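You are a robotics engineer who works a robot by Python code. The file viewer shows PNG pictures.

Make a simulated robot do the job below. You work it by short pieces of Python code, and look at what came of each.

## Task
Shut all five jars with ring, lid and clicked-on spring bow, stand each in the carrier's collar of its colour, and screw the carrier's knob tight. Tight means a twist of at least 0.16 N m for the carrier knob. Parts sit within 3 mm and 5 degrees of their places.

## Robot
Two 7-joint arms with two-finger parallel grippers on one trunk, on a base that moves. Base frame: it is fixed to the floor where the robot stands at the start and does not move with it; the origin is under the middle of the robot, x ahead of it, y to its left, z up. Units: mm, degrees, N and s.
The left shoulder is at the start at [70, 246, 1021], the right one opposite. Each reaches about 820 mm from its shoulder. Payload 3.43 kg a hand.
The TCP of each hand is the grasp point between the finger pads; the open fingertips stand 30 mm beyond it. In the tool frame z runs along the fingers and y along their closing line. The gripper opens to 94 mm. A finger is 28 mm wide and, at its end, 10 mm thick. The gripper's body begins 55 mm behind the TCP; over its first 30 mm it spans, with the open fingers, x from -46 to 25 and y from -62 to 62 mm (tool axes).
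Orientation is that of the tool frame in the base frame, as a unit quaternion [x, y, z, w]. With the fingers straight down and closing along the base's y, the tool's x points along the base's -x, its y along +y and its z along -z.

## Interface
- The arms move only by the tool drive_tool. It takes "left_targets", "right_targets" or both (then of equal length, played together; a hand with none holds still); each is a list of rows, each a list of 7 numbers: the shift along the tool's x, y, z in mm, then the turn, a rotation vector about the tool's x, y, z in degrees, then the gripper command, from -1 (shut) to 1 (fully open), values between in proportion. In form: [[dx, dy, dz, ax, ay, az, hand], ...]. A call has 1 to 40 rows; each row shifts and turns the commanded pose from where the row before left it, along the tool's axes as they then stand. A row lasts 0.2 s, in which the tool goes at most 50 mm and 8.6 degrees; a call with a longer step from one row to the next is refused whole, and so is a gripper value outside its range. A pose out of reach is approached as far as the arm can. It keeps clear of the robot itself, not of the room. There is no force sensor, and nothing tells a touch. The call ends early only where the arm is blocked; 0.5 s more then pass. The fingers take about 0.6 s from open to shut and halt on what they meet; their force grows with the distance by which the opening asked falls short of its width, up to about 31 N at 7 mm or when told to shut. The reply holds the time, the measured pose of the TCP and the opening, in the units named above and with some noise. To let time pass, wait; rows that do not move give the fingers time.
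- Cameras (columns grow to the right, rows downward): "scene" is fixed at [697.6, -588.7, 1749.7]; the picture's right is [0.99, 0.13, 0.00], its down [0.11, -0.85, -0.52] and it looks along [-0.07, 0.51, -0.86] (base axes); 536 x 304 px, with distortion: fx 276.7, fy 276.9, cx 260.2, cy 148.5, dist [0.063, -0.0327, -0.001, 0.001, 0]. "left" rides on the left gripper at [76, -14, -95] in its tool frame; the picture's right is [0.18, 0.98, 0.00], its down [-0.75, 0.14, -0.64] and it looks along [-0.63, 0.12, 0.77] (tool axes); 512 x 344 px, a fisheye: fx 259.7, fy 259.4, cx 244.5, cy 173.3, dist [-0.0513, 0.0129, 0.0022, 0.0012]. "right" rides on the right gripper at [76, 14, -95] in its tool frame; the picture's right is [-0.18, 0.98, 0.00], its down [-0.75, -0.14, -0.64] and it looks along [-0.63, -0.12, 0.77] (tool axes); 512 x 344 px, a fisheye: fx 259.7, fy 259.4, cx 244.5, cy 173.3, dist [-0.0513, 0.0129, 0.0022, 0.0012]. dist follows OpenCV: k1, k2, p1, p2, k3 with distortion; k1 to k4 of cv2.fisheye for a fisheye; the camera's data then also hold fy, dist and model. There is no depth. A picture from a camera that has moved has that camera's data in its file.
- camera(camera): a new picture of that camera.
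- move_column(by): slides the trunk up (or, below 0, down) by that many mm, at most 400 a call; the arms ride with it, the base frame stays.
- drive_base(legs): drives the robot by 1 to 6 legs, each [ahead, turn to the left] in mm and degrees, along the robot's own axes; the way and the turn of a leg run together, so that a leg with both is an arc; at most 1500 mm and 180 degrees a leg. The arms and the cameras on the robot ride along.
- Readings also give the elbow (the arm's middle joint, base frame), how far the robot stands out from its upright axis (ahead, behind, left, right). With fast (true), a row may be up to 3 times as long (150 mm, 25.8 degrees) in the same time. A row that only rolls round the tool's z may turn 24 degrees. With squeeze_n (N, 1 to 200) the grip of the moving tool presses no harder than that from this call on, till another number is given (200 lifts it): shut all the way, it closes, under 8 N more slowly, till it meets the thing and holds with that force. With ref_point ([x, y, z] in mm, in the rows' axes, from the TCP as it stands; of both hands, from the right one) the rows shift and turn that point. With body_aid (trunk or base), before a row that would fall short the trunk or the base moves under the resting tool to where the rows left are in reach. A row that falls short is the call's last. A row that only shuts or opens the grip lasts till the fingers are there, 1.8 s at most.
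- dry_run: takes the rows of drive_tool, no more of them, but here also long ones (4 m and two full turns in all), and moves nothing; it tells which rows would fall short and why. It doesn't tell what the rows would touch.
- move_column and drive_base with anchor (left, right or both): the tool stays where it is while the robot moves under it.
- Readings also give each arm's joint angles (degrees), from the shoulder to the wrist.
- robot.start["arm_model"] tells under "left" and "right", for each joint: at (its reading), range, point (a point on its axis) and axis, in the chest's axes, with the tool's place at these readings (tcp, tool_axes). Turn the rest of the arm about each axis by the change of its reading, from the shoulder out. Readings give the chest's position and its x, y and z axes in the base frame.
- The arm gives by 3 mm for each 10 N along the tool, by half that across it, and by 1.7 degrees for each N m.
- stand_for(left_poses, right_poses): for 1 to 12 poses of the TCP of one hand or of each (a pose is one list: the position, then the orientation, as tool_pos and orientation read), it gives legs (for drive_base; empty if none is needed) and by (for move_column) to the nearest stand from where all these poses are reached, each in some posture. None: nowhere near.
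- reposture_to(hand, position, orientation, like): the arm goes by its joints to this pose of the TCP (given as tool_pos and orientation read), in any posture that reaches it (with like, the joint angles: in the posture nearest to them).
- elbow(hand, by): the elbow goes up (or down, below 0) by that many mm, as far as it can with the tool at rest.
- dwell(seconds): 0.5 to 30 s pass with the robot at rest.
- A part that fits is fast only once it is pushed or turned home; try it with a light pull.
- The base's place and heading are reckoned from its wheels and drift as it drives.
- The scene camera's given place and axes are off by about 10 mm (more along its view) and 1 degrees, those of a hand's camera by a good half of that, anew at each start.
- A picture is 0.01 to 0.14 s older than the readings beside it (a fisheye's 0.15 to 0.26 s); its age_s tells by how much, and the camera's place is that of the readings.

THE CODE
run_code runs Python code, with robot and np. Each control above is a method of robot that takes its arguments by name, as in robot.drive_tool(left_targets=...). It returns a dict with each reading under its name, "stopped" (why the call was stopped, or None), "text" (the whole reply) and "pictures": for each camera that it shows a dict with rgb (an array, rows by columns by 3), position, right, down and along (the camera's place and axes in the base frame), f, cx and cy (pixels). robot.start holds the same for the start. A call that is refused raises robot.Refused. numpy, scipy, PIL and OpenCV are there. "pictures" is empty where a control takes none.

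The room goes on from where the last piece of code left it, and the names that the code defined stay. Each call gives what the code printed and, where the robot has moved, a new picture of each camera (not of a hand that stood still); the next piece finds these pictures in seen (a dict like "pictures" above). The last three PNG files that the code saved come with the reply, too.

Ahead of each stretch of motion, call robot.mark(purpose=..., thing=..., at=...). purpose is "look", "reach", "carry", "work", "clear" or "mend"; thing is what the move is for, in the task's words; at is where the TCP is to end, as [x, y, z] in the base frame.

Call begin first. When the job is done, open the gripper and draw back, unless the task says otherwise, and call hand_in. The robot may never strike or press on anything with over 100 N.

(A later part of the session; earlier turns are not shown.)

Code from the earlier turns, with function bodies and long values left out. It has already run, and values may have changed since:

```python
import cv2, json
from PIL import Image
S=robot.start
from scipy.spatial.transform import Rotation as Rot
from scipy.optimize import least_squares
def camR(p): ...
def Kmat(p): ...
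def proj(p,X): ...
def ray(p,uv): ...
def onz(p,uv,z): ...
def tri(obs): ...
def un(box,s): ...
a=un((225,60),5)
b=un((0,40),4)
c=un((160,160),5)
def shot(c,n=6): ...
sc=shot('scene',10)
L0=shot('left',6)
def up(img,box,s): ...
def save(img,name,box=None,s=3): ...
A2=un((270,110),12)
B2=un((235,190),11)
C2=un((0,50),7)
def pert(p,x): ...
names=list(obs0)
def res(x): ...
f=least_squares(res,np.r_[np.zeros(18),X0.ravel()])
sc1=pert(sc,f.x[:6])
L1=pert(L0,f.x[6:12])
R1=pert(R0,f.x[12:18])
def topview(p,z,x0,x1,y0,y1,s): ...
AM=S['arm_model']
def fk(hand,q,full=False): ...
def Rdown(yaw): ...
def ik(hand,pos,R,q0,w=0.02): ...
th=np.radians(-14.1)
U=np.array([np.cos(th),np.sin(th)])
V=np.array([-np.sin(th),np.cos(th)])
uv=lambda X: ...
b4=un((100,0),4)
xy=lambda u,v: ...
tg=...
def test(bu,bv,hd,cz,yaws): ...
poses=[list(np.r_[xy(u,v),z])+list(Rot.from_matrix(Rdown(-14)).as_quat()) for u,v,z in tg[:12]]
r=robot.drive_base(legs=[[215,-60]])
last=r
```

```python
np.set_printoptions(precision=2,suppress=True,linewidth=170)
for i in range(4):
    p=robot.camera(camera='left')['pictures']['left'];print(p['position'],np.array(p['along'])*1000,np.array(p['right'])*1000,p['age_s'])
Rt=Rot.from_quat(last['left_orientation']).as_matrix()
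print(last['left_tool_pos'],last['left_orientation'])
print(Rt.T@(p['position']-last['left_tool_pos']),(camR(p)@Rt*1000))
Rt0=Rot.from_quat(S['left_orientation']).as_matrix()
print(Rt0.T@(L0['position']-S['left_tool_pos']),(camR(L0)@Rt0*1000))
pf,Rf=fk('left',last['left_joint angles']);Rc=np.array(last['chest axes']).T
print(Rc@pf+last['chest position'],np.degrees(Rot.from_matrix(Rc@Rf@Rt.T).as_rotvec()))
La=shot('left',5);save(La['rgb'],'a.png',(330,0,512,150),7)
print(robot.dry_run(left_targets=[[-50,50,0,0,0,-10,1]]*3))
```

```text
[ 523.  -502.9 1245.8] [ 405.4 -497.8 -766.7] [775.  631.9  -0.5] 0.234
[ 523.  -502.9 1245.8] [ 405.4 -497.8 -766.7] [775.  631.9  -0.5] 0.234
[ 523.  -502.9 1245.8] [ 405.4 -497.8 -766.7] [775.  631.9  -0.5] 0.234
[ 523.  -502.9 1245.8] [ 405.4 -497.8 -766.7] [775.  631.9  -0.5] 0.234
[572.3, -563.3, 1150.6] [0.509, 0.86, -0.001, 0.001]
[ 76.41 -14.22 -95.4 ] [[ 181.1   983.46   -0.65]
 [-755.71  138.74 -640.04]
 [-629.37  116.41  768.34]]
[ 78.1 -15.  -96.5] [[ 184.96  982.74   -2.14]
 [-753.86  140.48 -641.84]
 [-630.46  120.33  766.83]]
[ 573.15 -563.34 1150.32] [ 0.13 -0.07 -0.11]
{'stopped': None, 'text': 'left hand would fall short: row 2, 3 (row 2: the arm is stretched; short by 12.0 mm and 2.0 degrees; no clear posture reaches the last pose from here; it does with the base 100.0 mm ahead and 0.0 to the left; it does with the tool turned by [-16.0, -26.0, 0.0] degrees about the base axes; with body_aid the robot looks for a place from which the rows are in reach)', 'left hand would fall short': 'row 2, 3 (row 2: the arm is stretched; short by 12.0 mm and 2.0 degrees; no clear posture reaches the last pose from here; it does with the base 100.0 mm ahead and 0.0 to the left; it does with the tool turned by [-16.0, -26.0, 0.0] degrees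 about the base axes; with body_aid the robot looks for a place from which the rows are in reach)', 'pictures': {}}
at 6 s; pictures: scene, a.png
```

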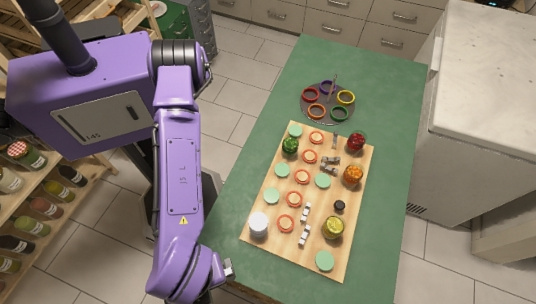

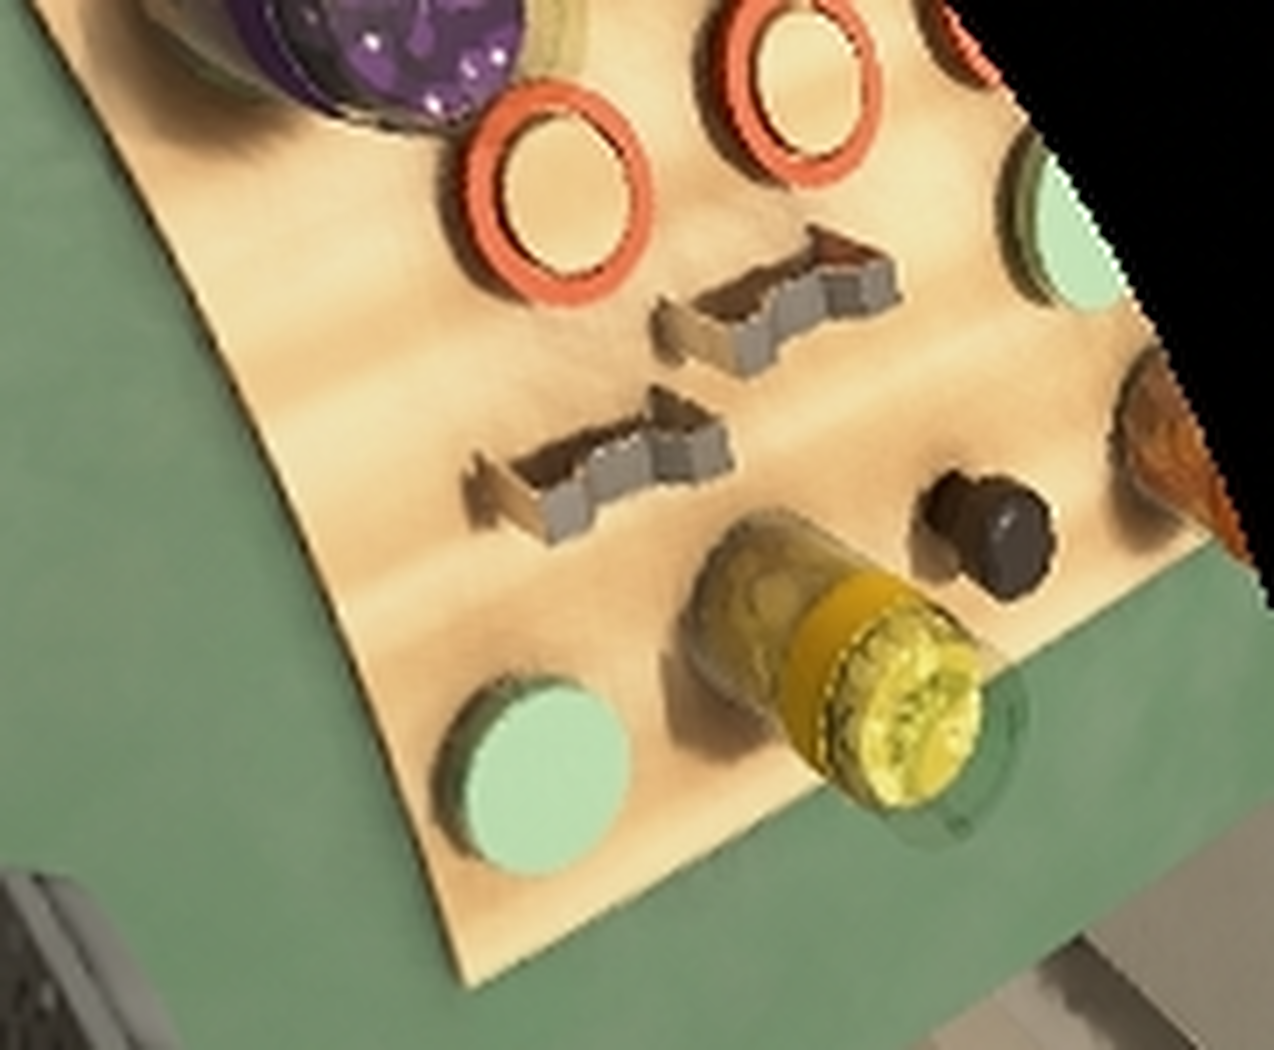

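```python
from scipy.spatial.transform import Slerp
import pickle,time
ST=dict(p=np.array([572.9,-563.3,1150.4]),R=Rot.from_quat(last['left_orientation']).as_matrix(),g=1.0)
MR=np.array([[.183,.9831,0],[-.7548,.1405,-.6408],[-.63,.1173,.7677]]);Uu,_,Vt=np.linalg.svd(MR);MR=Uu@Vt
MP=np.array([76.3,-14.2,-95.4])
def toolof(p):
    Rt=camR(p).T@MR;return p['position']-Rt@MP,Rt
def yawof(R): return np.degrees(np.arctan2(-R[1,0],-R[0,0]))
def gw(w): return float(np.clip(w/47.1-1,-1,1))
def plan(wps,v=40,rot=8.0,blend=0,st=None):
    """wps: (pos, yaw or R or None, grip or None[, mm per row]); returns absolute poses, one per row"""
    st=st or ST;p,R,g=st['p'].copy(),st['R'].copy(),st['g'];out=[]
    for w in wps:
        p1=np.array(w[0],float);R1=R if w[1] is None else (Rdown(w[1]) if np.isscalar(w[1]) else w[1]);g1=g if w[2] is None else w[2]
        vv=w[3] if len(w)>3 else v
        rv=Rot.from_matrix(R.T@R1).as_rotvec();ang=np.degrees(np.linalg.norm(rv))
        n=max(1,int(np.ceil(max(np.linalg.norm(p1-p)/vv,ang/rot)-1e-6)))
        for i in range(1,n+1):
            s=i/n;out.append((p+(p1-p)*s,R@Rot.from_rotvec(rv*s).as_matrix(),g+(g1-g)*s))
        p,R,g=p1,R1,g1
    return out
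def rows_of(poses,st=None):
    st=st or ST;p,R=st['p'],st['R'];rows=[]
    for p1,R1,g in poses:
        rows.append([float(x) for x in np.r_[R.T@(p1-p),np.degrees(Rot.from_matrix(R.T@R1).as_rotvec()),g]]);p,R=p1,R1
    return rows
LOG=[];VIEWS=[]
def go(wps,quiet=False,**kw):
    global last
    pk={k:kw.pop(k) for k in('v','rot') if k in kw}
    poses=plan(wps,**pk)
    while poses:
        ch,poses=poses[:40],poses[40:]
        r=robot.drive_tool(left_targets=rows_of(ch),**kw);last=r
        ST['p'],ST['R'],ST['g']=ch[-1]
        Rm=Rot.from_quat(r['left_orientation']).as_matrix()
        LOG.append((ST['p'].copy(),ST['R'].copy(),{k:v for k,v in r.items() if k!='pictures'}))
        if not quiet or r['stopped']:
            print('t',r['t'],'cmd',ST['p'],'err',np.array(r['left_tool_pos'])-ST['p'],'rot',np.degrees(Rot.from_matrix(Rm@ST['R'].T).as_rotvec()),'w',r['left_grip_width'],'q',np.round(r['left_joint angles']).astype(int),'cz',r['chest position'][2])
        if r['stopped']:
            print('STOPPED',r['stopped'],r['text']);ST['p']=np.array(r['left_tool_pos']);ST['R']=Rm
            raise RuntimeError('stopped')
    return r
def dry(wps,**pk):
    poses=plan(wps,**pk);return robot.dry_run(left_targets=rows_of(poses)[:40])['text']
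def look(tag,n=4):
    p=shot('left',n);p['tag']=tag;p['cmd']=(ST['p'].copy(),ST['R'].copy());p['w']=last['left_grip_width'];VIEWS.append(p)
    tp,Rt=toolof(p);print('view',len(VIEWS)-1,tag,'tool by camera - cmd',tp-ST['p'],np.degrees(Rot.from_matrix(Rt@ST['R'].T).as_rotvec()))
    return p
look('stand')
w=[((615,-425,1035),-8,gw(80))]
print(dry(w))
robot.mark(purpose="reach",thing="the first ring",at=[735,-335,903])
r=go(w);print(r['pictures'].keys());p=look('in1');save(p['rgb'],'a.png',None,3)
```

```text
view 0 stand tool by camera - cmd [-0.8   0.1   0.12] [ 0.07  0.01 -0.11]
every row is in reach
t 8.4 cmd [ 615. -425. 1035.] err [ 1.1 -0.6  0.7] rot [ 0.37  0.32 -0.15] w 79.8 q [152  -7  -2 105  24 -55  63] cz 1190.5
dict_keys([])
view 1 in1 tool by camera - cmd [ 0.4   0.33 -0.89] [ 0.36  0.08 -0.09]
at 8 s; pictures: scene, left, a.png
```

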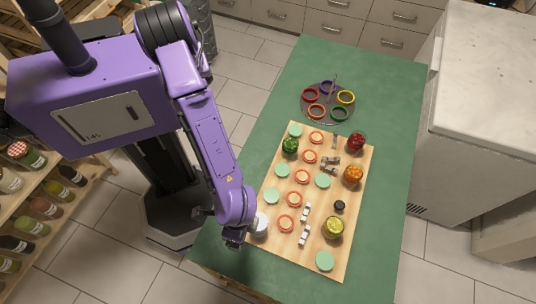

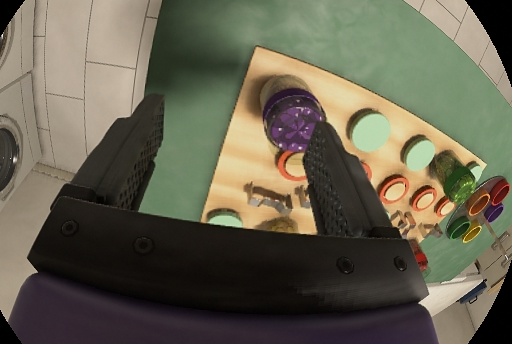

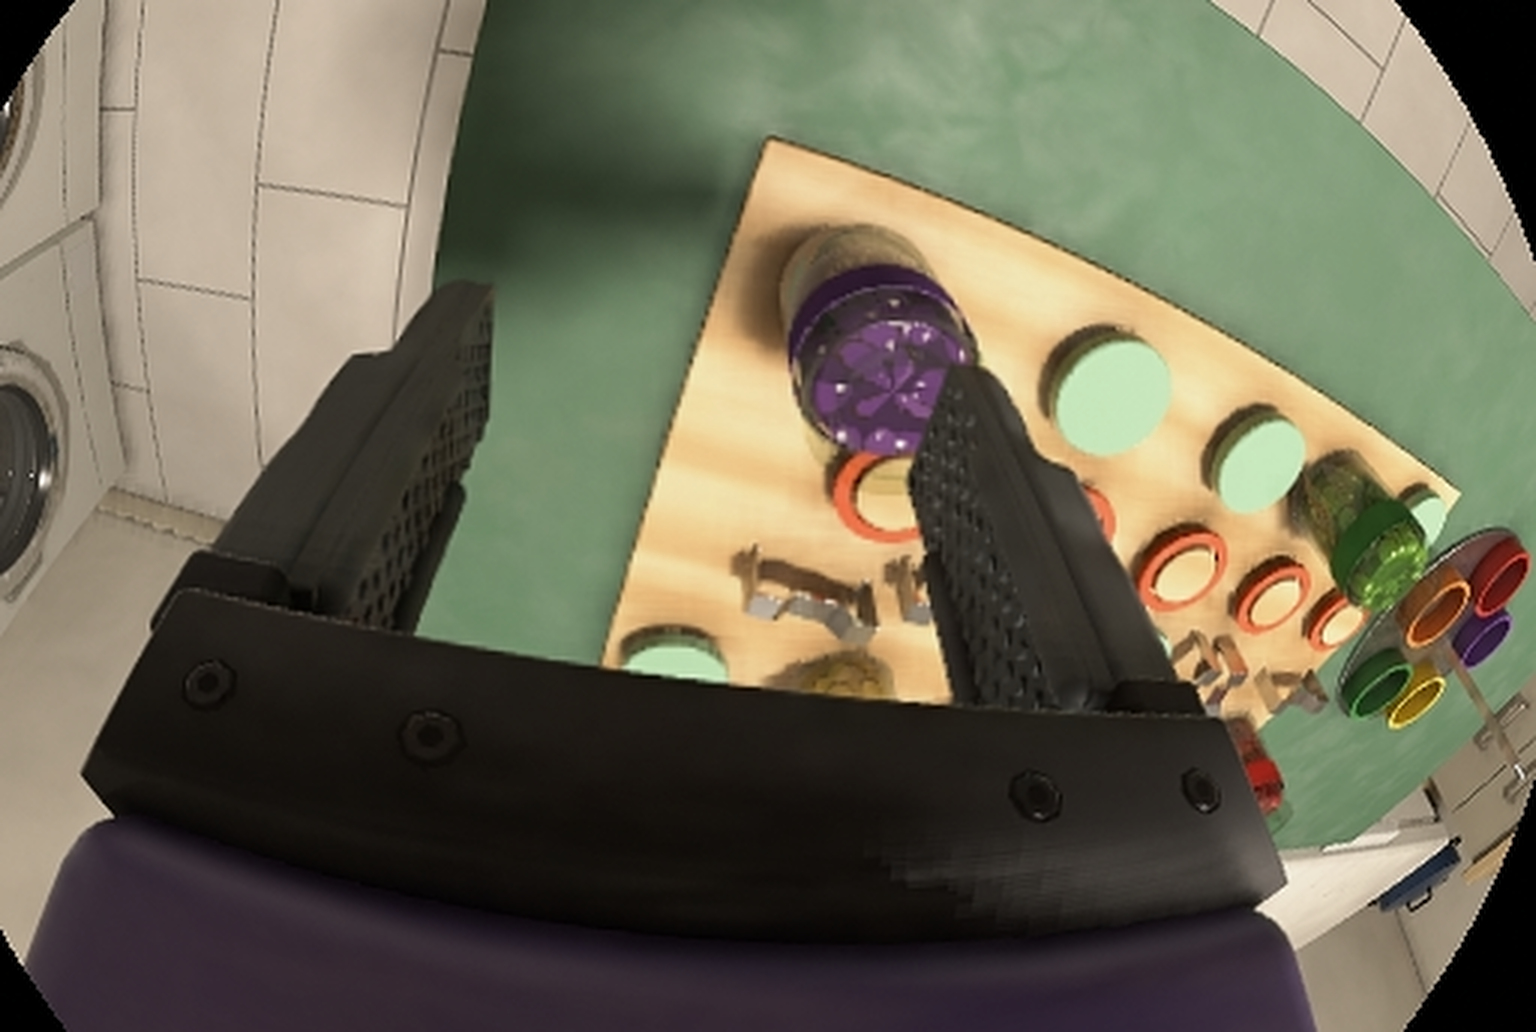

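```python
def circ(c,r,n=72,a0=0,a1=360):
    t=np.radians(np.linspace(a0,a1,n));return np.c_[c[0]+r*np.cos(t),c[1]+r*np.sin(t),np.full(n,c[2])]
def show(p,name,box,s,curves=(),gamma=1.0,ret=False):
    box=[int(v) for v in box];H,W=p['rgb'].shape[:2];box=[max(0,box[0]),max(0,box[1]),min(W,box[2]),min(H,box[3])]
    im=up(p['rgb'],box,s).copy()
    if gamma!=1: im=(255*(im/255.)**gamma).astype(np.uint8)
    cols=[(255,0,0),(0,0,255),(0,200,255),(255,0,255),(0,160,0),(255,255,0)]
    for i,C in enumerate(curves):
        q=(proj(p,C)-box[:2]+.5)*s-.5
        for x,y in q:
            if abs(x)<9000 and abs(y)<9000: cv2.circle(im,(int(round(x)),int(round(y))),1,cols[i%6],-1)
    if ret: return im
    Image.fromarray(im).save(name);return un(box,s)
p=shot('left',16);VIEWS[1]['rgb']=p['rgb']
u1=show(VIEWS[1],'a.png',(240,65,345,190),10,gamma=0.8)
print(onz(VIEWS[1],[((1113+.5)/3-.5,(398+.5)/3-.5),((1261+.5)/3-.5,(465+.5)/3-.5)],885),onz(VIEWS[1],[(769/3-.33,139/3-.33),(1461/3-.33,492/3-.33)],871))
```

```text
[[ 672.   -270.26  885.  ]
 [ 697.99 -172.71  885.  ]] [[ 589.13 -413.38  871.  ]
 [ 711.13   50.63  871.  ]]
at 8 s; pictures: a.png
```

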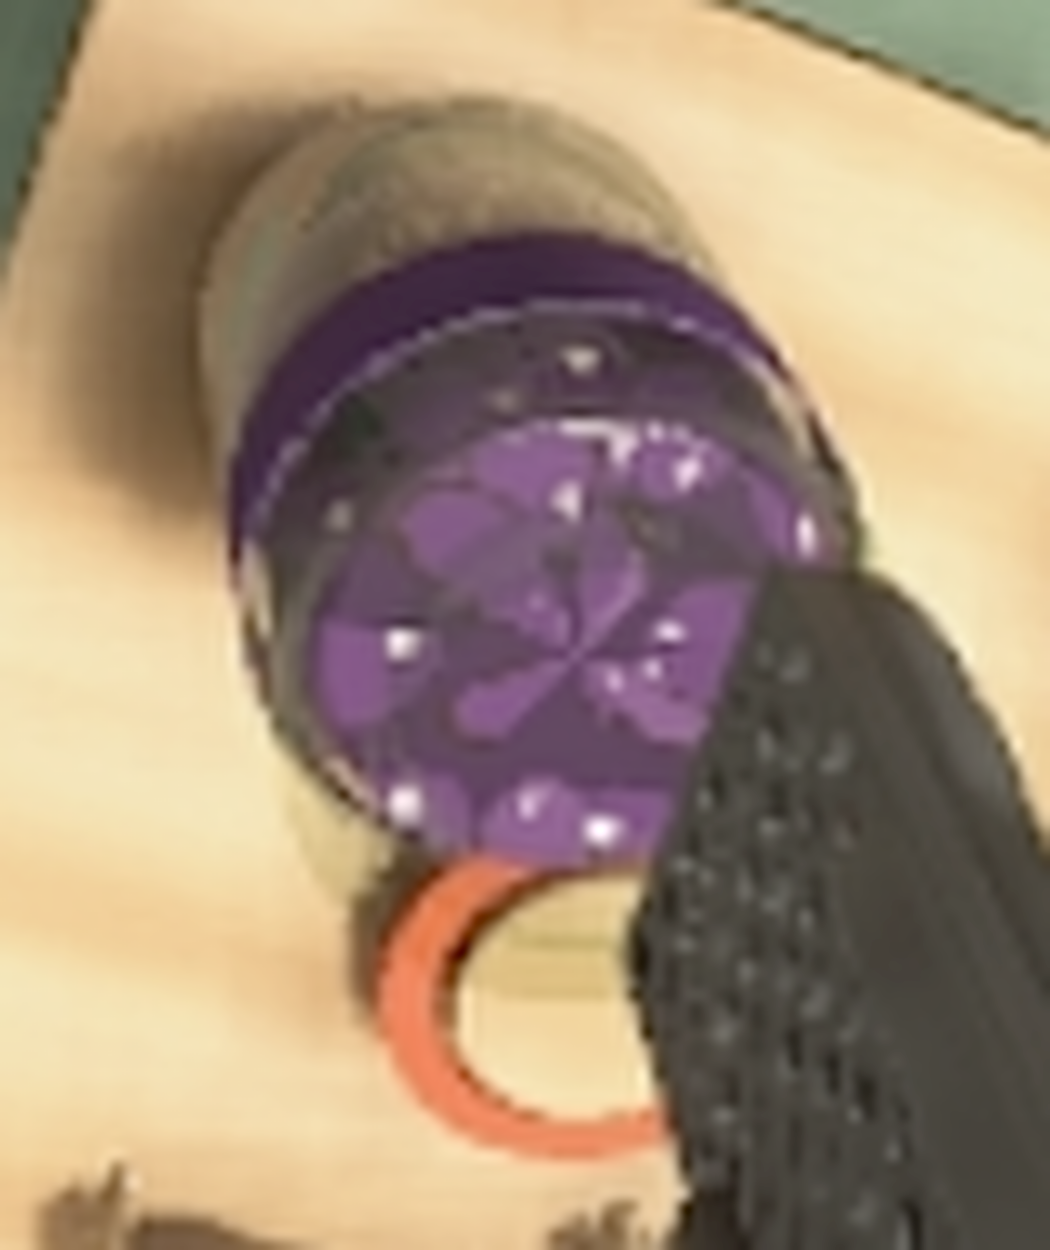

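```python
w=[((722,-351,1012),-14,gw(80))]
print(dry(w));r=go(w);p=look('in2',8);save(p['rgb'],'a.png',(100,0,512,260),4)
```

```text
every row is in reach
t 9.8 cmd [ 722. -351. 1012.] err [-1.5 -0.6  0.2] rot [ 0.21 -0.14 -0.01] w 79.8 q [150   6 -14 106  15 -51  44] cz 1190.5
view 2 in2 tool by camera - cmd [-2.44 -0.09  0.4 ] [ 0.31 -0.24  0.05]
at 10 s; pictures: scene, left, a.png
```

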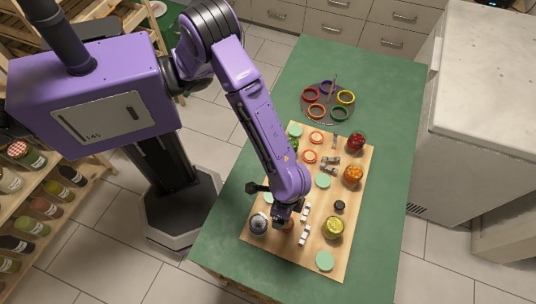

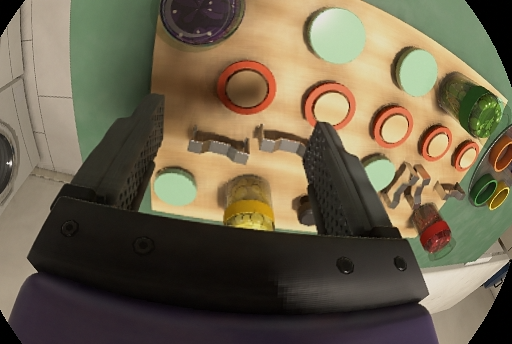

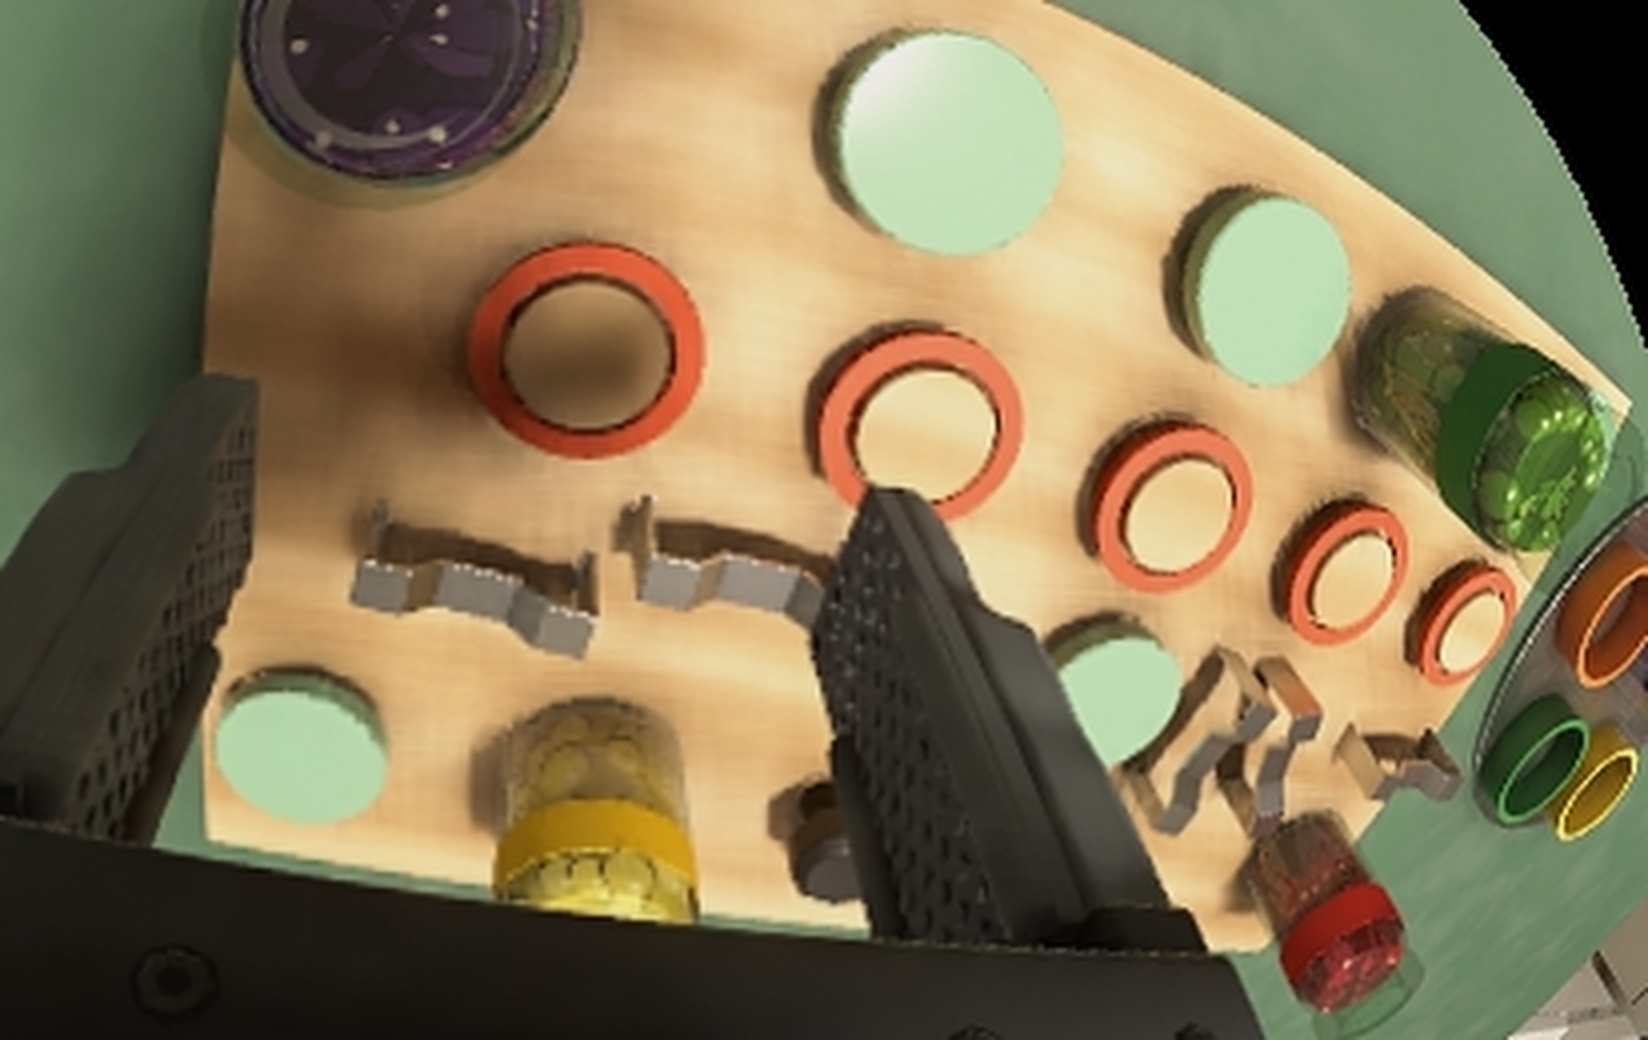

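```python
from scipy.ndimage import map_coordinates, gaussian_filter1d
from scipy.sparse import lil_matrix
np.set_printoptions(precision=2,suppress=True,linewidth=170)
MOUNT=np.zeros(6)
def camof(tp,Rt,m,like):
    q={k:like[k] for k in('f','fy','cx','cy','dist','model','rgb')}
    Rm=MR@Rot.from_rotvec(np.radians(m[3:])).as_matrix().T
    q['position']=tp+Rt@(MP+m[:3]);q['right'],q['down'],q['along']=Rm@Rt.T;return q
def vtool(v,d=None):
    if 'tp' not in v:
        tp,Rt=toolof(v)
        if 'rd' in v: tp=(tp+v['rd'][0])/2;Rt=Rot.from_matrix([Rt,v['rd'][1]]).mean().as_matrix()
        v['tp'],v['Rt']=tp,Rt
    d=v.get('d',np.zeros(6)) if d is None else d
    return v['tp']+d[:3],Rot.from_rotvec(np.radians(d[3:])).as_matrix()@v['Rt']
def vcam(v,m=None,d=None):
    if v['model']!='fisheye': return pert(v,v.get('d',np.zeros(6)) if d is None else d)
    return camof(*vtool(v,d),MOUNT if m is None else m,v)
def gmask(v):
    if v['model']!='fisheye': return v.get('mask',np.zeros(v['rgb'].shape[:2],bool))
    q=camof(np.zeros(3),np.eye(3),MOUNT,v);M=np.zeros((344,512),np.uint8);h=v['w']/2
    for s in(-1,1):
        for z0,z1 in((33,10),(10,-20),(-20,-58)):
            f=lambda z:np.interp(z,[-58,0,33],[32,24,12])
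            pts=[(x,s*y,z) for z in(z0,z1) for x in(-17,0,17) for y in(h-2,h+f(z))]
            cv2.fillConvexPoly(M,cv2.convexHull(proj(q,pts).astype(np.int32)),1)
    cv2.fillPoly(M,[np.array([(20,255),(55,190),(140,205),(250,222),(415,233),(435,300),(450,344),(0,344)])],1)
    yy,xx=np.mgrid[:344,:512];M[np.hypot(xx-244.5,yy-173.3)>268]=1
    return (M>0)|v.get('mask',False)
# edge features
def feat(kind,im):
    R,G,B=[im[...,i].astype(float) for i in range(3)]
    if kind=='lid': return (G-R)*1.5+0.5*B
    if kind=='ring': return R-1.3*G
    if kind=='peg': return G
def edges(v,cam,c,r,kind,rng=3,n=48,sel=None,sign=1,thr=6):
    F=v.setdefault('F',{})
    if kind not in F: F[kind]=feat(kind,v['rgb'])
    if 'gm' not in v: v['gm']=gmask(v)
    t=np.linspace(0,2*np.pi,n,endpoint=False);e=np.c_[np.cos(t),np.sin(t),0*t];tg=np.c_[-np.sin(t),np.cos(t),0*t]
    X=c+r*e;q=proj(cam,X);T=proj(cam,X+tg*.5)-q;T/=np.linalg.norm(T,axis=1)[:,None];N=np.c_[T[:,1],-T[:,0]]
    N*=np.sign(np.sum(N*(proj(cam,X+e*.5)-q),1))[:,None]
    dv=cam['position']-X;dv/=np.linalg.norm(dv,axis=1)[:,None];face=np.sum(dv*e,1)
    s=np.arange(-rng-1,rng+1.01,.25);out=[];H,W=v['gm'].shape
    for i in range(n):
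        if sel=='far' and face[i]>-0.03 or sel=='near' and face[i]<0.08: continue
        P=q[i]+s[:,None]*N[i]
        if P.min()<1 or P[:,0].max()>W-2 or P[:,1].max()>H-2 or v['gm'][P[:,1].round().astype(int),P[:,0].round().astype(int)].any(): continue
        pr=np.mean([map_coordinates(F[kind],(P+k*T[i])[:,::-1].T,order=1) for k in(-.7,0,.7)],0)
        g=-sign*gaussian_filter1d(pr,2.4,order=1)*4;j=4+np.argmax(g[4:-4])
        if g[j]<thr or g[j]<g[j-1] or g[j]<g[j+1]: continue
        o=.5*(g[j-1]-g[j+1])/(g[j-1]-2*g[j]+g[j+1]-1e-9)
        out.append(q[i]+N[i]*(s[j]+o*.25))
    return np.array(out).reshape(-1,2)
def cres(cam,pts,c,r):
    X=onz(cam,pts,c[2]);d=X-c;e=d/np.linalg.norm(d,axis=1)[:,None];Y=c+r*e
    q=proj(cam,Y);T=proj(cam,Y+np.c_[-e[:,1],e[:,0],0*e[:,0]]*.3)-q;T/=np.linalg.norm(T,axis=1)[:,None]
    return (pts-q)[:,0]*T[:,1]-(pts-q)[:,1]*T[:,0]
def ensure(v,i):
    r=LOG[i][2];v['rd']=(np.array(r['left_tool_pos']),Rot.from_quat(r['left_orientation']).as_matrix())
ensure(VIEWS[1],0);ensure(VIEWS[2],1);VIEWS[0]['rd']=(np.array([572.3,-563.3,1150.6]),Rot.from_quat([0.509,0.86,-0.001,0.001]).as_matrix())
u2=un((100,0),4);c2=vcam(VIEWS[2]);c1=vcam(VIEWS[1]);c0=vcam(VIEWS[0]);u0=un((330,0),7);u1=un((0,0),3)
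for n,o in dict(lidA=[(c1,u1(1113,398)),(c2,u2(950,143))],lidB=[(c1,u1(1261,465)),(c2,u2(1273,290))],lidE=[(c0,u0(545,778)),(c2,u2(302,757))],
   peg5=[(c0,u0(566,194)),(c2,u2(587,355))],peg4=[(c0,u0(807,83)),(c2,u2(925,436))],peg3=[(c1,u1(1183,575)),(c2,u2(1180,514))],peg2=[(c1,u1(1274,602)),(c2,u2(1351,580))]).items(): print(n,tri(o))
print(onz(c2,[u2(1470,630),u2(1118,702),u2(950,143),u2(302,757),u2(587,355)],885))
im=VIEWS[2]['rgb'].copy();im[gmask(VIEWS[2])]//=2;im[gmask(VIEWS[2]),2]+=80;save(im,'a.png',None,2)
```

```text
lidA (array([ 678.57, -263.13,  873.87]), [0.0, 0.0])
lidB (array([ 707.39, -159.19,  871.62]), [0.3, 0.4])
lidE (array([ 846.5 , -442.28,  885.55]), [0.4, 0.7])
peg5 (array([ 726.99, -349.11,  885.54]), [0.8, 1.3])
peg4 (array([ 750.63, -266.91,  883.86]), [0.8, 1.3])
peg3 (array([ 781.14, -176.45,  872.24]), [0.2, 0.2])
peg2 (array([806.46, -87.39, 870.04]), [0.3, 0.4])
[[ 818.49  -22.97  885.  ]
 [ 842.68 -187.66  885.  ]
 [ 676.85 -267.15  885.  ]
 [ 848.08 -442.71  885.  ]
 [ 728.39 -349.53  885.  ]]
at 10 s; pictures: a.png
```

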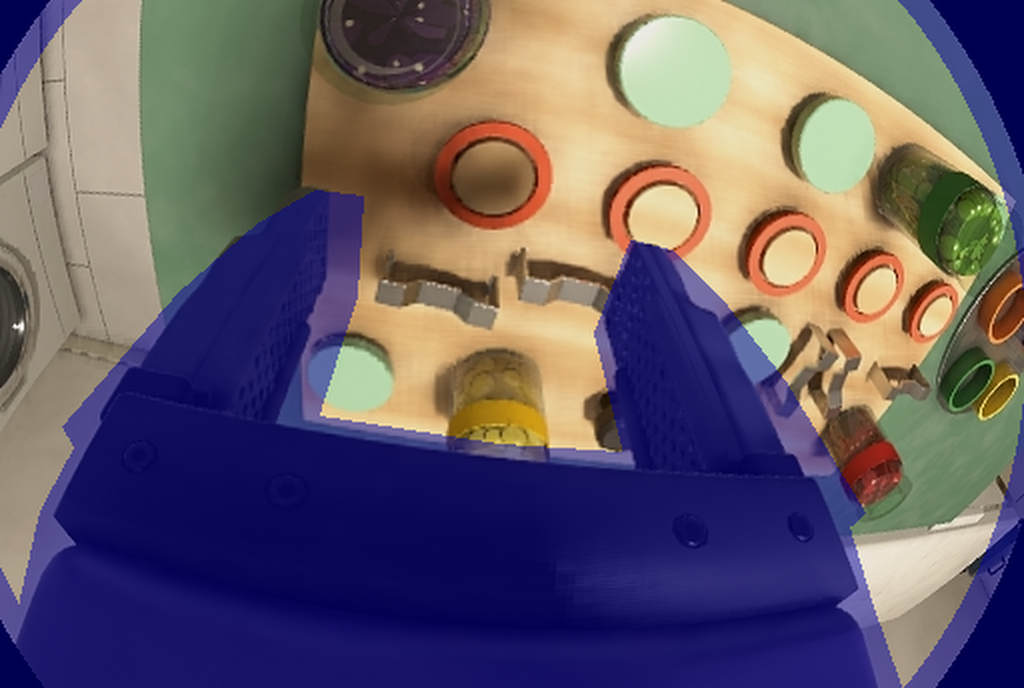

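```python
# old-frame views get a loose planar offset
L0['w']=94.2;L0['tag']='start';L0['loose']=True;sc['tag']='scene';sc['loose']=True
ALL=[L0,sc]+VIEWS
PAR={'lid_z':885.,'lid_r':27.,'peg_z':885.,'peg_r':19.5,'ringT_z':882.,'ringB_z':876.,'ring_r':28.,'board_z':871.}
OBJ={}
oldX=dict(zip(names,f.x[18:].reshape(-1,3)))
sh=np.array([-7,-14.])
for n in('lidA','lidB','lidC','lidE'):OBJ[n]=oldX[n][:2]+sh
OBJ['lidD']=np.array([843.,-187])
for i in range(1,6):
    OBJ['peg%d'%i]=oldX['ring1'][:2]+(oldX['ring5'][:2]-oldX['ring1'][:2])*(i-1)/4+sh;OBJ['ring%d'%i]=OBJ['peg%d'%i].copy()
OBJ['cNW']=oldX['cNW'][:2]+sh;OBJ['cSW']=oldX['cSW'][:2]+sh;OBJ['cSE']=np.array([909,-479])+sh;OBJ['cNE']=np.array([1030,-6])+sh
PTS=[] # (view,obj,zkey,uv,sigma)
def addpts(v,d):
    for n,q in d.items(): PTS.append((v,n,'board_z' if n[0]=='c' else n[:3]+'_z',np.array(q),0.7))
addpts(L0,dict(cNW=b(797,291),lidA=C2(247,249),lidB=C2(525,342),lidC=C2(1143,518),peg1=C2(1066,773),peg3=C2(514,576),peg4=C2(295,490),peg5=C2(103,415),lidE=C2(40,708)))
addpts(sc,dict(cNW=A2(243,115),cSW=B2(42,535),cNE=A2(1250,435),cSE=B2(1187,1030),lidA=a(232,677),lidB=A2(145,712),lidC=A2(305,244),lidD=A2(633,843),lidE=B2(988,772),peg1=A2(560,322),peg2=A2(476,548),peg3=A2(387,795),peg4=B2(651,89),peg5=B2(556,360)))
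addpts(VIEWS[0],dict(lidE=u0(545,778),peg5=u0(566,194),peg4=u0(807,83),cSE=u0(468,988)))
addpts(VIEWS[1],dict(lidA=u1(1113,398),lidB=u1(1261,465),peg3=u1(1183,575),peg2=u1(1274,602),cSW=u1(769,139),cNW=u1(1461,492)))
addpts(VIEWS[2],dict(lidA=u2(950,143),lidB=u2(1273,290),lidE=u2(302,757),peg5=u2(587,355),peg4=u2(925,436),peg3=u2(1180,514),peg2=u2(1351,580),peg1=u2(1470,630),cSE=u2(209,838),cNW=u2(1632,403)))
EDG=[] # (view,obj,zkey,rkey,pts,sigma)
EXTRA=[]
def BA(usepts=True,verbose=True):
    global MOUNT
    P_=[p for p in PTS if usepts or p[1][0]=='c']
    vs=[v for v in ALL if any(e[0] is v for e in EDG+P_)];vi={id(v):i for i,v in enumerate(vs)}
    on=[n for n in OBJ if any(e[1]==n for e in EDG+P_)];pn=list(PAR)
    o0=6+6*len(vs);p0=o0+2*len(on);oi={n:o0+2*i for i,n in enumerate(on)};pi={n:p0+i for i,n in enumerate(pn)}
    x0=np.r_[MOUNT,np.concatenate([v.get('d',np.zeros(6)) for v in vs]),np.concatenate([OBJ[n] for n in on]),[PAR[n] for n in pn]]
    sg=np.r_[[4,4,4,.6,.6,.6],np.concatenate([[25,25,12,1,1,2] if v['model']!='fisheye' else [25,25,1,.12,.12,2] if v.get('loose') else [.5,.5,.4,.08,.08,.08] for v in vs])]
    def blocks(x):
        cams=[vcam(v,x[:6],x[6+6*i:12+6*i]) for i,v in enumerate(vs)];B=[]
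        for v,n,zk,q,s in P_:
            i=vi[id(v)];B.append(((proj(cams[i],np.r_[x[oi[n]:oi[n]+2],x[pi[zk]]])[0]-q)/s,i,n,[zk]))
        for v,n,zk,rk,q,s in EDG:
            i=vi[id(v)];r=cres(cams[i],q,np.r_[x[oi[n]:oi[n]+2],x[pi[zk]]],x[pi[rk]])
            r=np.sign(r)*np.sqrt(np.log1p((r/.6)**2))*.6
            B.append((r/s,i,n,[zk,rk]))
        return B
    def fun(x): return np.concatenate([b_[0] for b_ in blocks(x)]+[x[:o0]/sg,(x[o0:]-x0[o0:])/30]+[e(x[:6]) for e in EXTRA])
    B=blocks(x0);N=len(fun(x0));J=lil_matrix((N,len(x0)),dtype=int);k=0
    for r,i,n,ks in B:
        cols=list(range(6))+list(range(6+6*i,12+6*i))+[oi[n],oi[n]+1]+[pi[a_] for a_ in ks]
        for c_ in cols:J[k:k+len(r),c_]=1
        k+=len(r)
    for j in range(len(x0)):J[k+j,j]=1
    if N>k+len(x0):J[k+len(x0):,:6]=1
    from scipy.optimize._numdiff import approx_derivative,group_columns
    J=J.tocsr();grp=group_columns(J);x=x0.copy()
    for it in range(6):
        r=fun(x);Jm=approx_derivative(fun,x,method='2-point',abs_step=1e-3,f0=r,sparsity=(J,grp)).toarray()
        H=Jm.T@Jm;dx=-np.linalg.solve(H,Jm.T@r);x+=dx
        if np.abs(dx).max()<0.02:break
    sd=np.sqrt(np.diag(np.linalg.inv(H)))
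    MOUNT=x[:6].copy()
    for i,v in enumerate(vs):v['d']=x[6+6*i:12+6*i].copy()
    for n in on:OBJ[n]=x[oi[n]:oi[n]+2].copy()
    for n in pn:PAR[n]=float(x[pi[n]])
    if verbose:
        print('cost',(fun(x)**2).sum().round(1),'n',N,'mount',MOUNT,'sd',sd[:6]);print({n:(round(PAR[n],2),round(float(sd[pi[n]]),2)) for n in pn})
        if verbose>1:
            for v in vs:print(' ',v['tag'],v['d'])
        print({n:OBJ[n].round(1).tolist() for n in on})
BA(verbose=2)
for i in range(1,6):OBJ['ring%d'%i]=OBJ['peg%d'%i].copy()
def collect(v,objs=None,rng=2.5):
    global EDG
    cam=vcam(v)
    for n in (objs or list(OBJ)):
        if n in v.get('skip',()): continue
        if n[:3] not in('lid','peg','rin'): continue
        EDG=[e for e in EDG if not(e[0] is v and e[1]==n)]
        if n[:3]=='lid': sp=[('lid_z','lid_r','lid',None)]
        elif n[:3]=='peg': sp=[('peg_z','peg_r','peg',None)]
        else: sp=[('ringT_z','ring_r','ring','far'),('ringB_z','ring_r','ring','near')]
        for zk,rk,kind,sel in sp:
            c_=np.r_[OBJ[n],PAR[zk]]
            if (camR(cam)@(c_-cam['position']))[2]<10: continue
            q=edges(v,cam,c_,PAR[rk],kind,rng,sel=sel)
            if len(q)>=6: EDG.append((v,n,zk,rk,q,0.7))
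def drawedges(v,name,box=(0,0,512,260),s=3):
    im=up(v['rgb'],box,s).copy();cam=vcam(v)
    for e in EDG:
        if e[0] is v:
            r=cres(cam,e[4],np.r_[OBJ[e[1]],PAR[e[2]]],PAR[e[3]])
            for (x,y),ri in zip((e[4]-box[:2]+.5)*s-.5,r):cv2.circle(im,(int(round(x)),int(round(y))),1,(0,0,255) if abs(ri)<.6 else (255,0,255),-1)
    Image.fromarray(im).save(name)
for it in range(2):
    for v in ALL:collect(v)
    BA(False,verbose=2*it)
drawedges(VIEWS[2],'a.png',(130,0,512,230),4)
```

```text
cost 15.1 n 158 mount [-2.53  0.42 -0.17 -0.23 -0.14  0.25] sd [2.33 2.03 3.76 0.15 0.28 0.32]
{'lid_z': (879.04, 4.49), 'lid_r': (27.0, 30.0), 'peg_z': (879.87, 4.6), 'peg_r': (19.5, 30.0), 'ringT_z': (882.0, 30.0), 'ringB_z': (876.0, 30.0), 'ring_r': (28.0, 30.0), 'board_z': (864.91, 4.66)}
  start [ 6.1  -6.47  0.1   0.   -0.   -0.77]
  scene [ -9.95 -19.04   1.69  -0.31   0.08  -0.68]
  stand [-0.01 -0.09 -0.   -0.    0.01 -0.02]
  in1 [ 0.27  0.08  0.08  0.02 -0.02 -0.05]
  in2 [-0.29  0.02 -0.09 -0.01  0.03  0.07]
{'lidA': [681.1, -264.6], 'lidB': [709.1, -164.3], 'lidC': [746.8, 9.2], 'lidE': [856.2, -445.4], 'lidD': [850.7, -188.9], 'peg1': [827.4, -13.4], 'peg2': [804.3, -97.2], 'peg3': [780.8, -181.6], 'peg4': [757.4, -265.5], 'peg5': [733.6, -349.4], 'cNW': [726.0, 67.5], 'cSW': [594.4, -412.4], 'cSE': [909.1, -498.6], 'cNE': [1040.8, -20.9]}
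cost 349.8 n 2394 mount [-7.22  3.84  0.03  0.04  0.51  0.24] sd [1.29 1.29 3.67 0.07 0.12 0.27]
{'lid_z': (878.05, 3.87), 'lid_r': (27.54, 0.12), 'peg_z': (876.87, 3.88), 'peg_r': (18.66, 0.09), 'ringT_z': (875.12, 3.9), 'ringB_z': (870.34, 3.89), 'ring_r': (27.94, 0.15), 'board_z': (860.35, 4.02)}
  start [ 7.42 -2.71  0.62 -0.   -0.   -0.87]
  scene [ -7.33 -22.04   0.99  -0.03   0.09  -0.69]
  stand [ 0.01 -0.12  0.07 -0.02 -0.02  0.01]
  in1 [ 0.37  0.36  0.23  0.03 -0.01 -0.19]
  in2 [-0.36 -0.21 -0.39 -0.01  0.06  0.19]
{'lidA': [683.7, -261.9], 'lidB': [712.1, -161.5], 'lidC': [749.4, 11.7], 'lidE': [858.9, -444.3], 'lidD': [854.3, -185.6], 'peg1': [831.2, -8.5], 'ring1': [831.4, -7.8], 'peg2': [807.4, -93.6], 'ring2': [807.9, -93.0], 'peg3': [784.0, -178.3], 'ring3': [784.3, -178.3], 'peg4': [760.5, -263.0], 'ring4': [760.7, -263.2], 'peg5': [737.1, -347.7], 'ring5': [737.3, -347.8], 'cNW': [728.8, 72.4], 'cSW': [597.0, -409.9], 'cSE': [912.5, -497.4], 'cNE': [1046.4, -15.3]}
at 10 s; pictures: a.png
```

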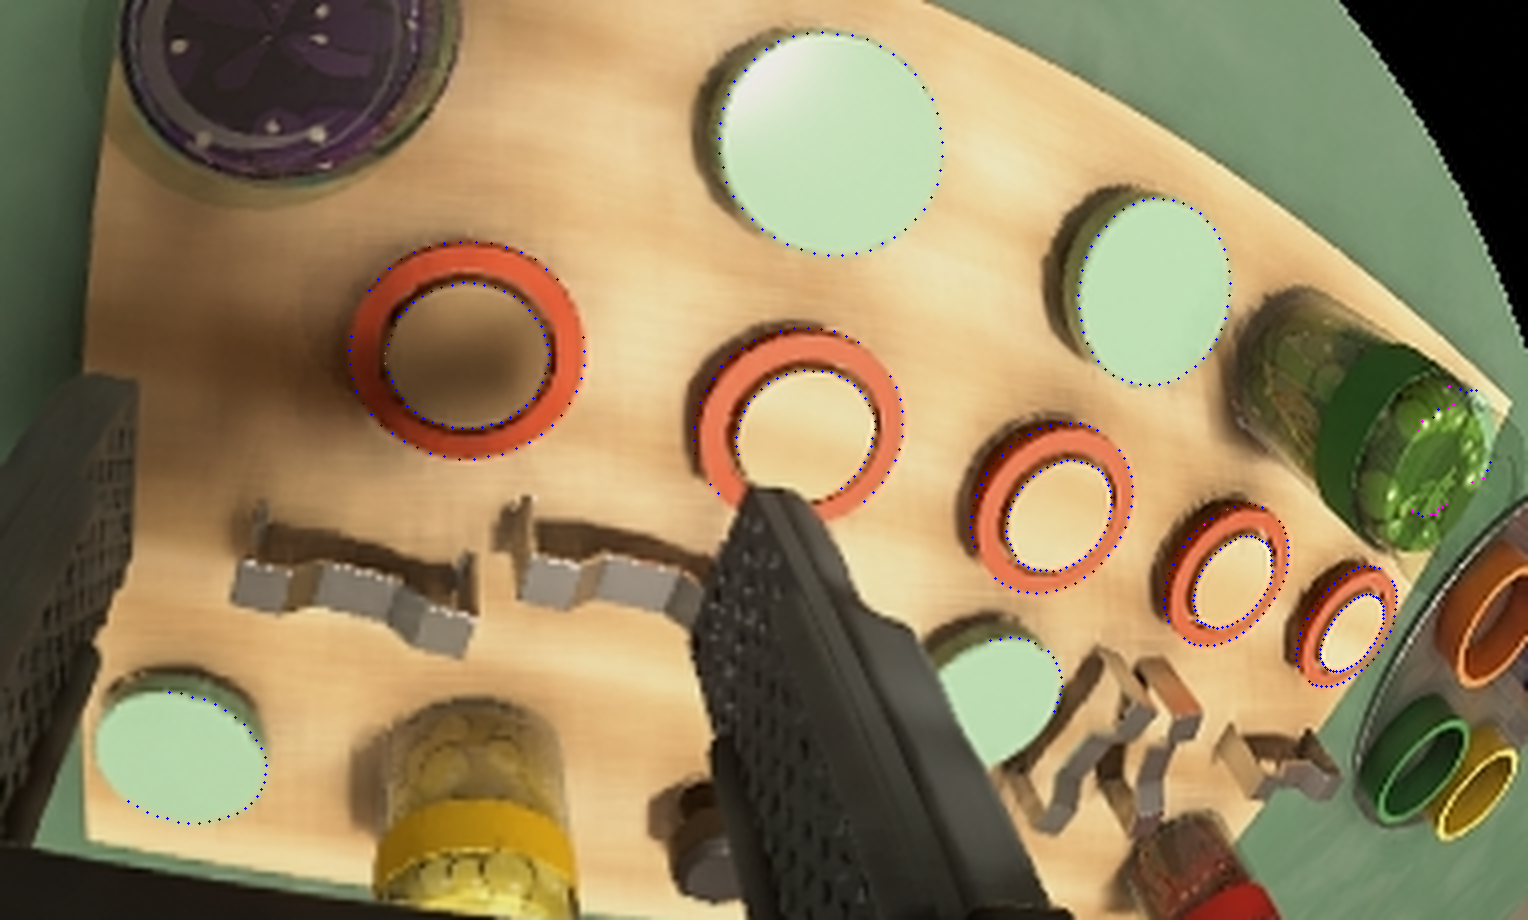

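```python
def fingers(w):
    return [np.array([(x,s*(w/2+y),30) for x,y in [(x,0) for x in np.linspace(-14,14,15)]+[(x,10) for x in np.linspace(-14,14,15)]]+[(x,s*w/2,z) for x in(-14,14) for z in np.linspace(-20,30,26)]) for s in(-1,1)]
def tcam(v,m=None): return camof(np.zeros(3),np.eye(3),MOUNT if m is None else m,v)
for nm,v in (('a.png',VIEWS[0]),('b.png',VIEWS[1])):
    i1=show(tcam(v),None,(70,80,180,220),7,fingers(v['w']),gamma=0.5,ret=True);i2=show(tcam(v),None,(290,110,400,250),7,fingers(v['w']),gamma=0.5,ret=True)
    Image.fromarray(np.hstack([i1,i2])).save(nm)
```

```text
at 10 s; pictures: a.png, b.png
```

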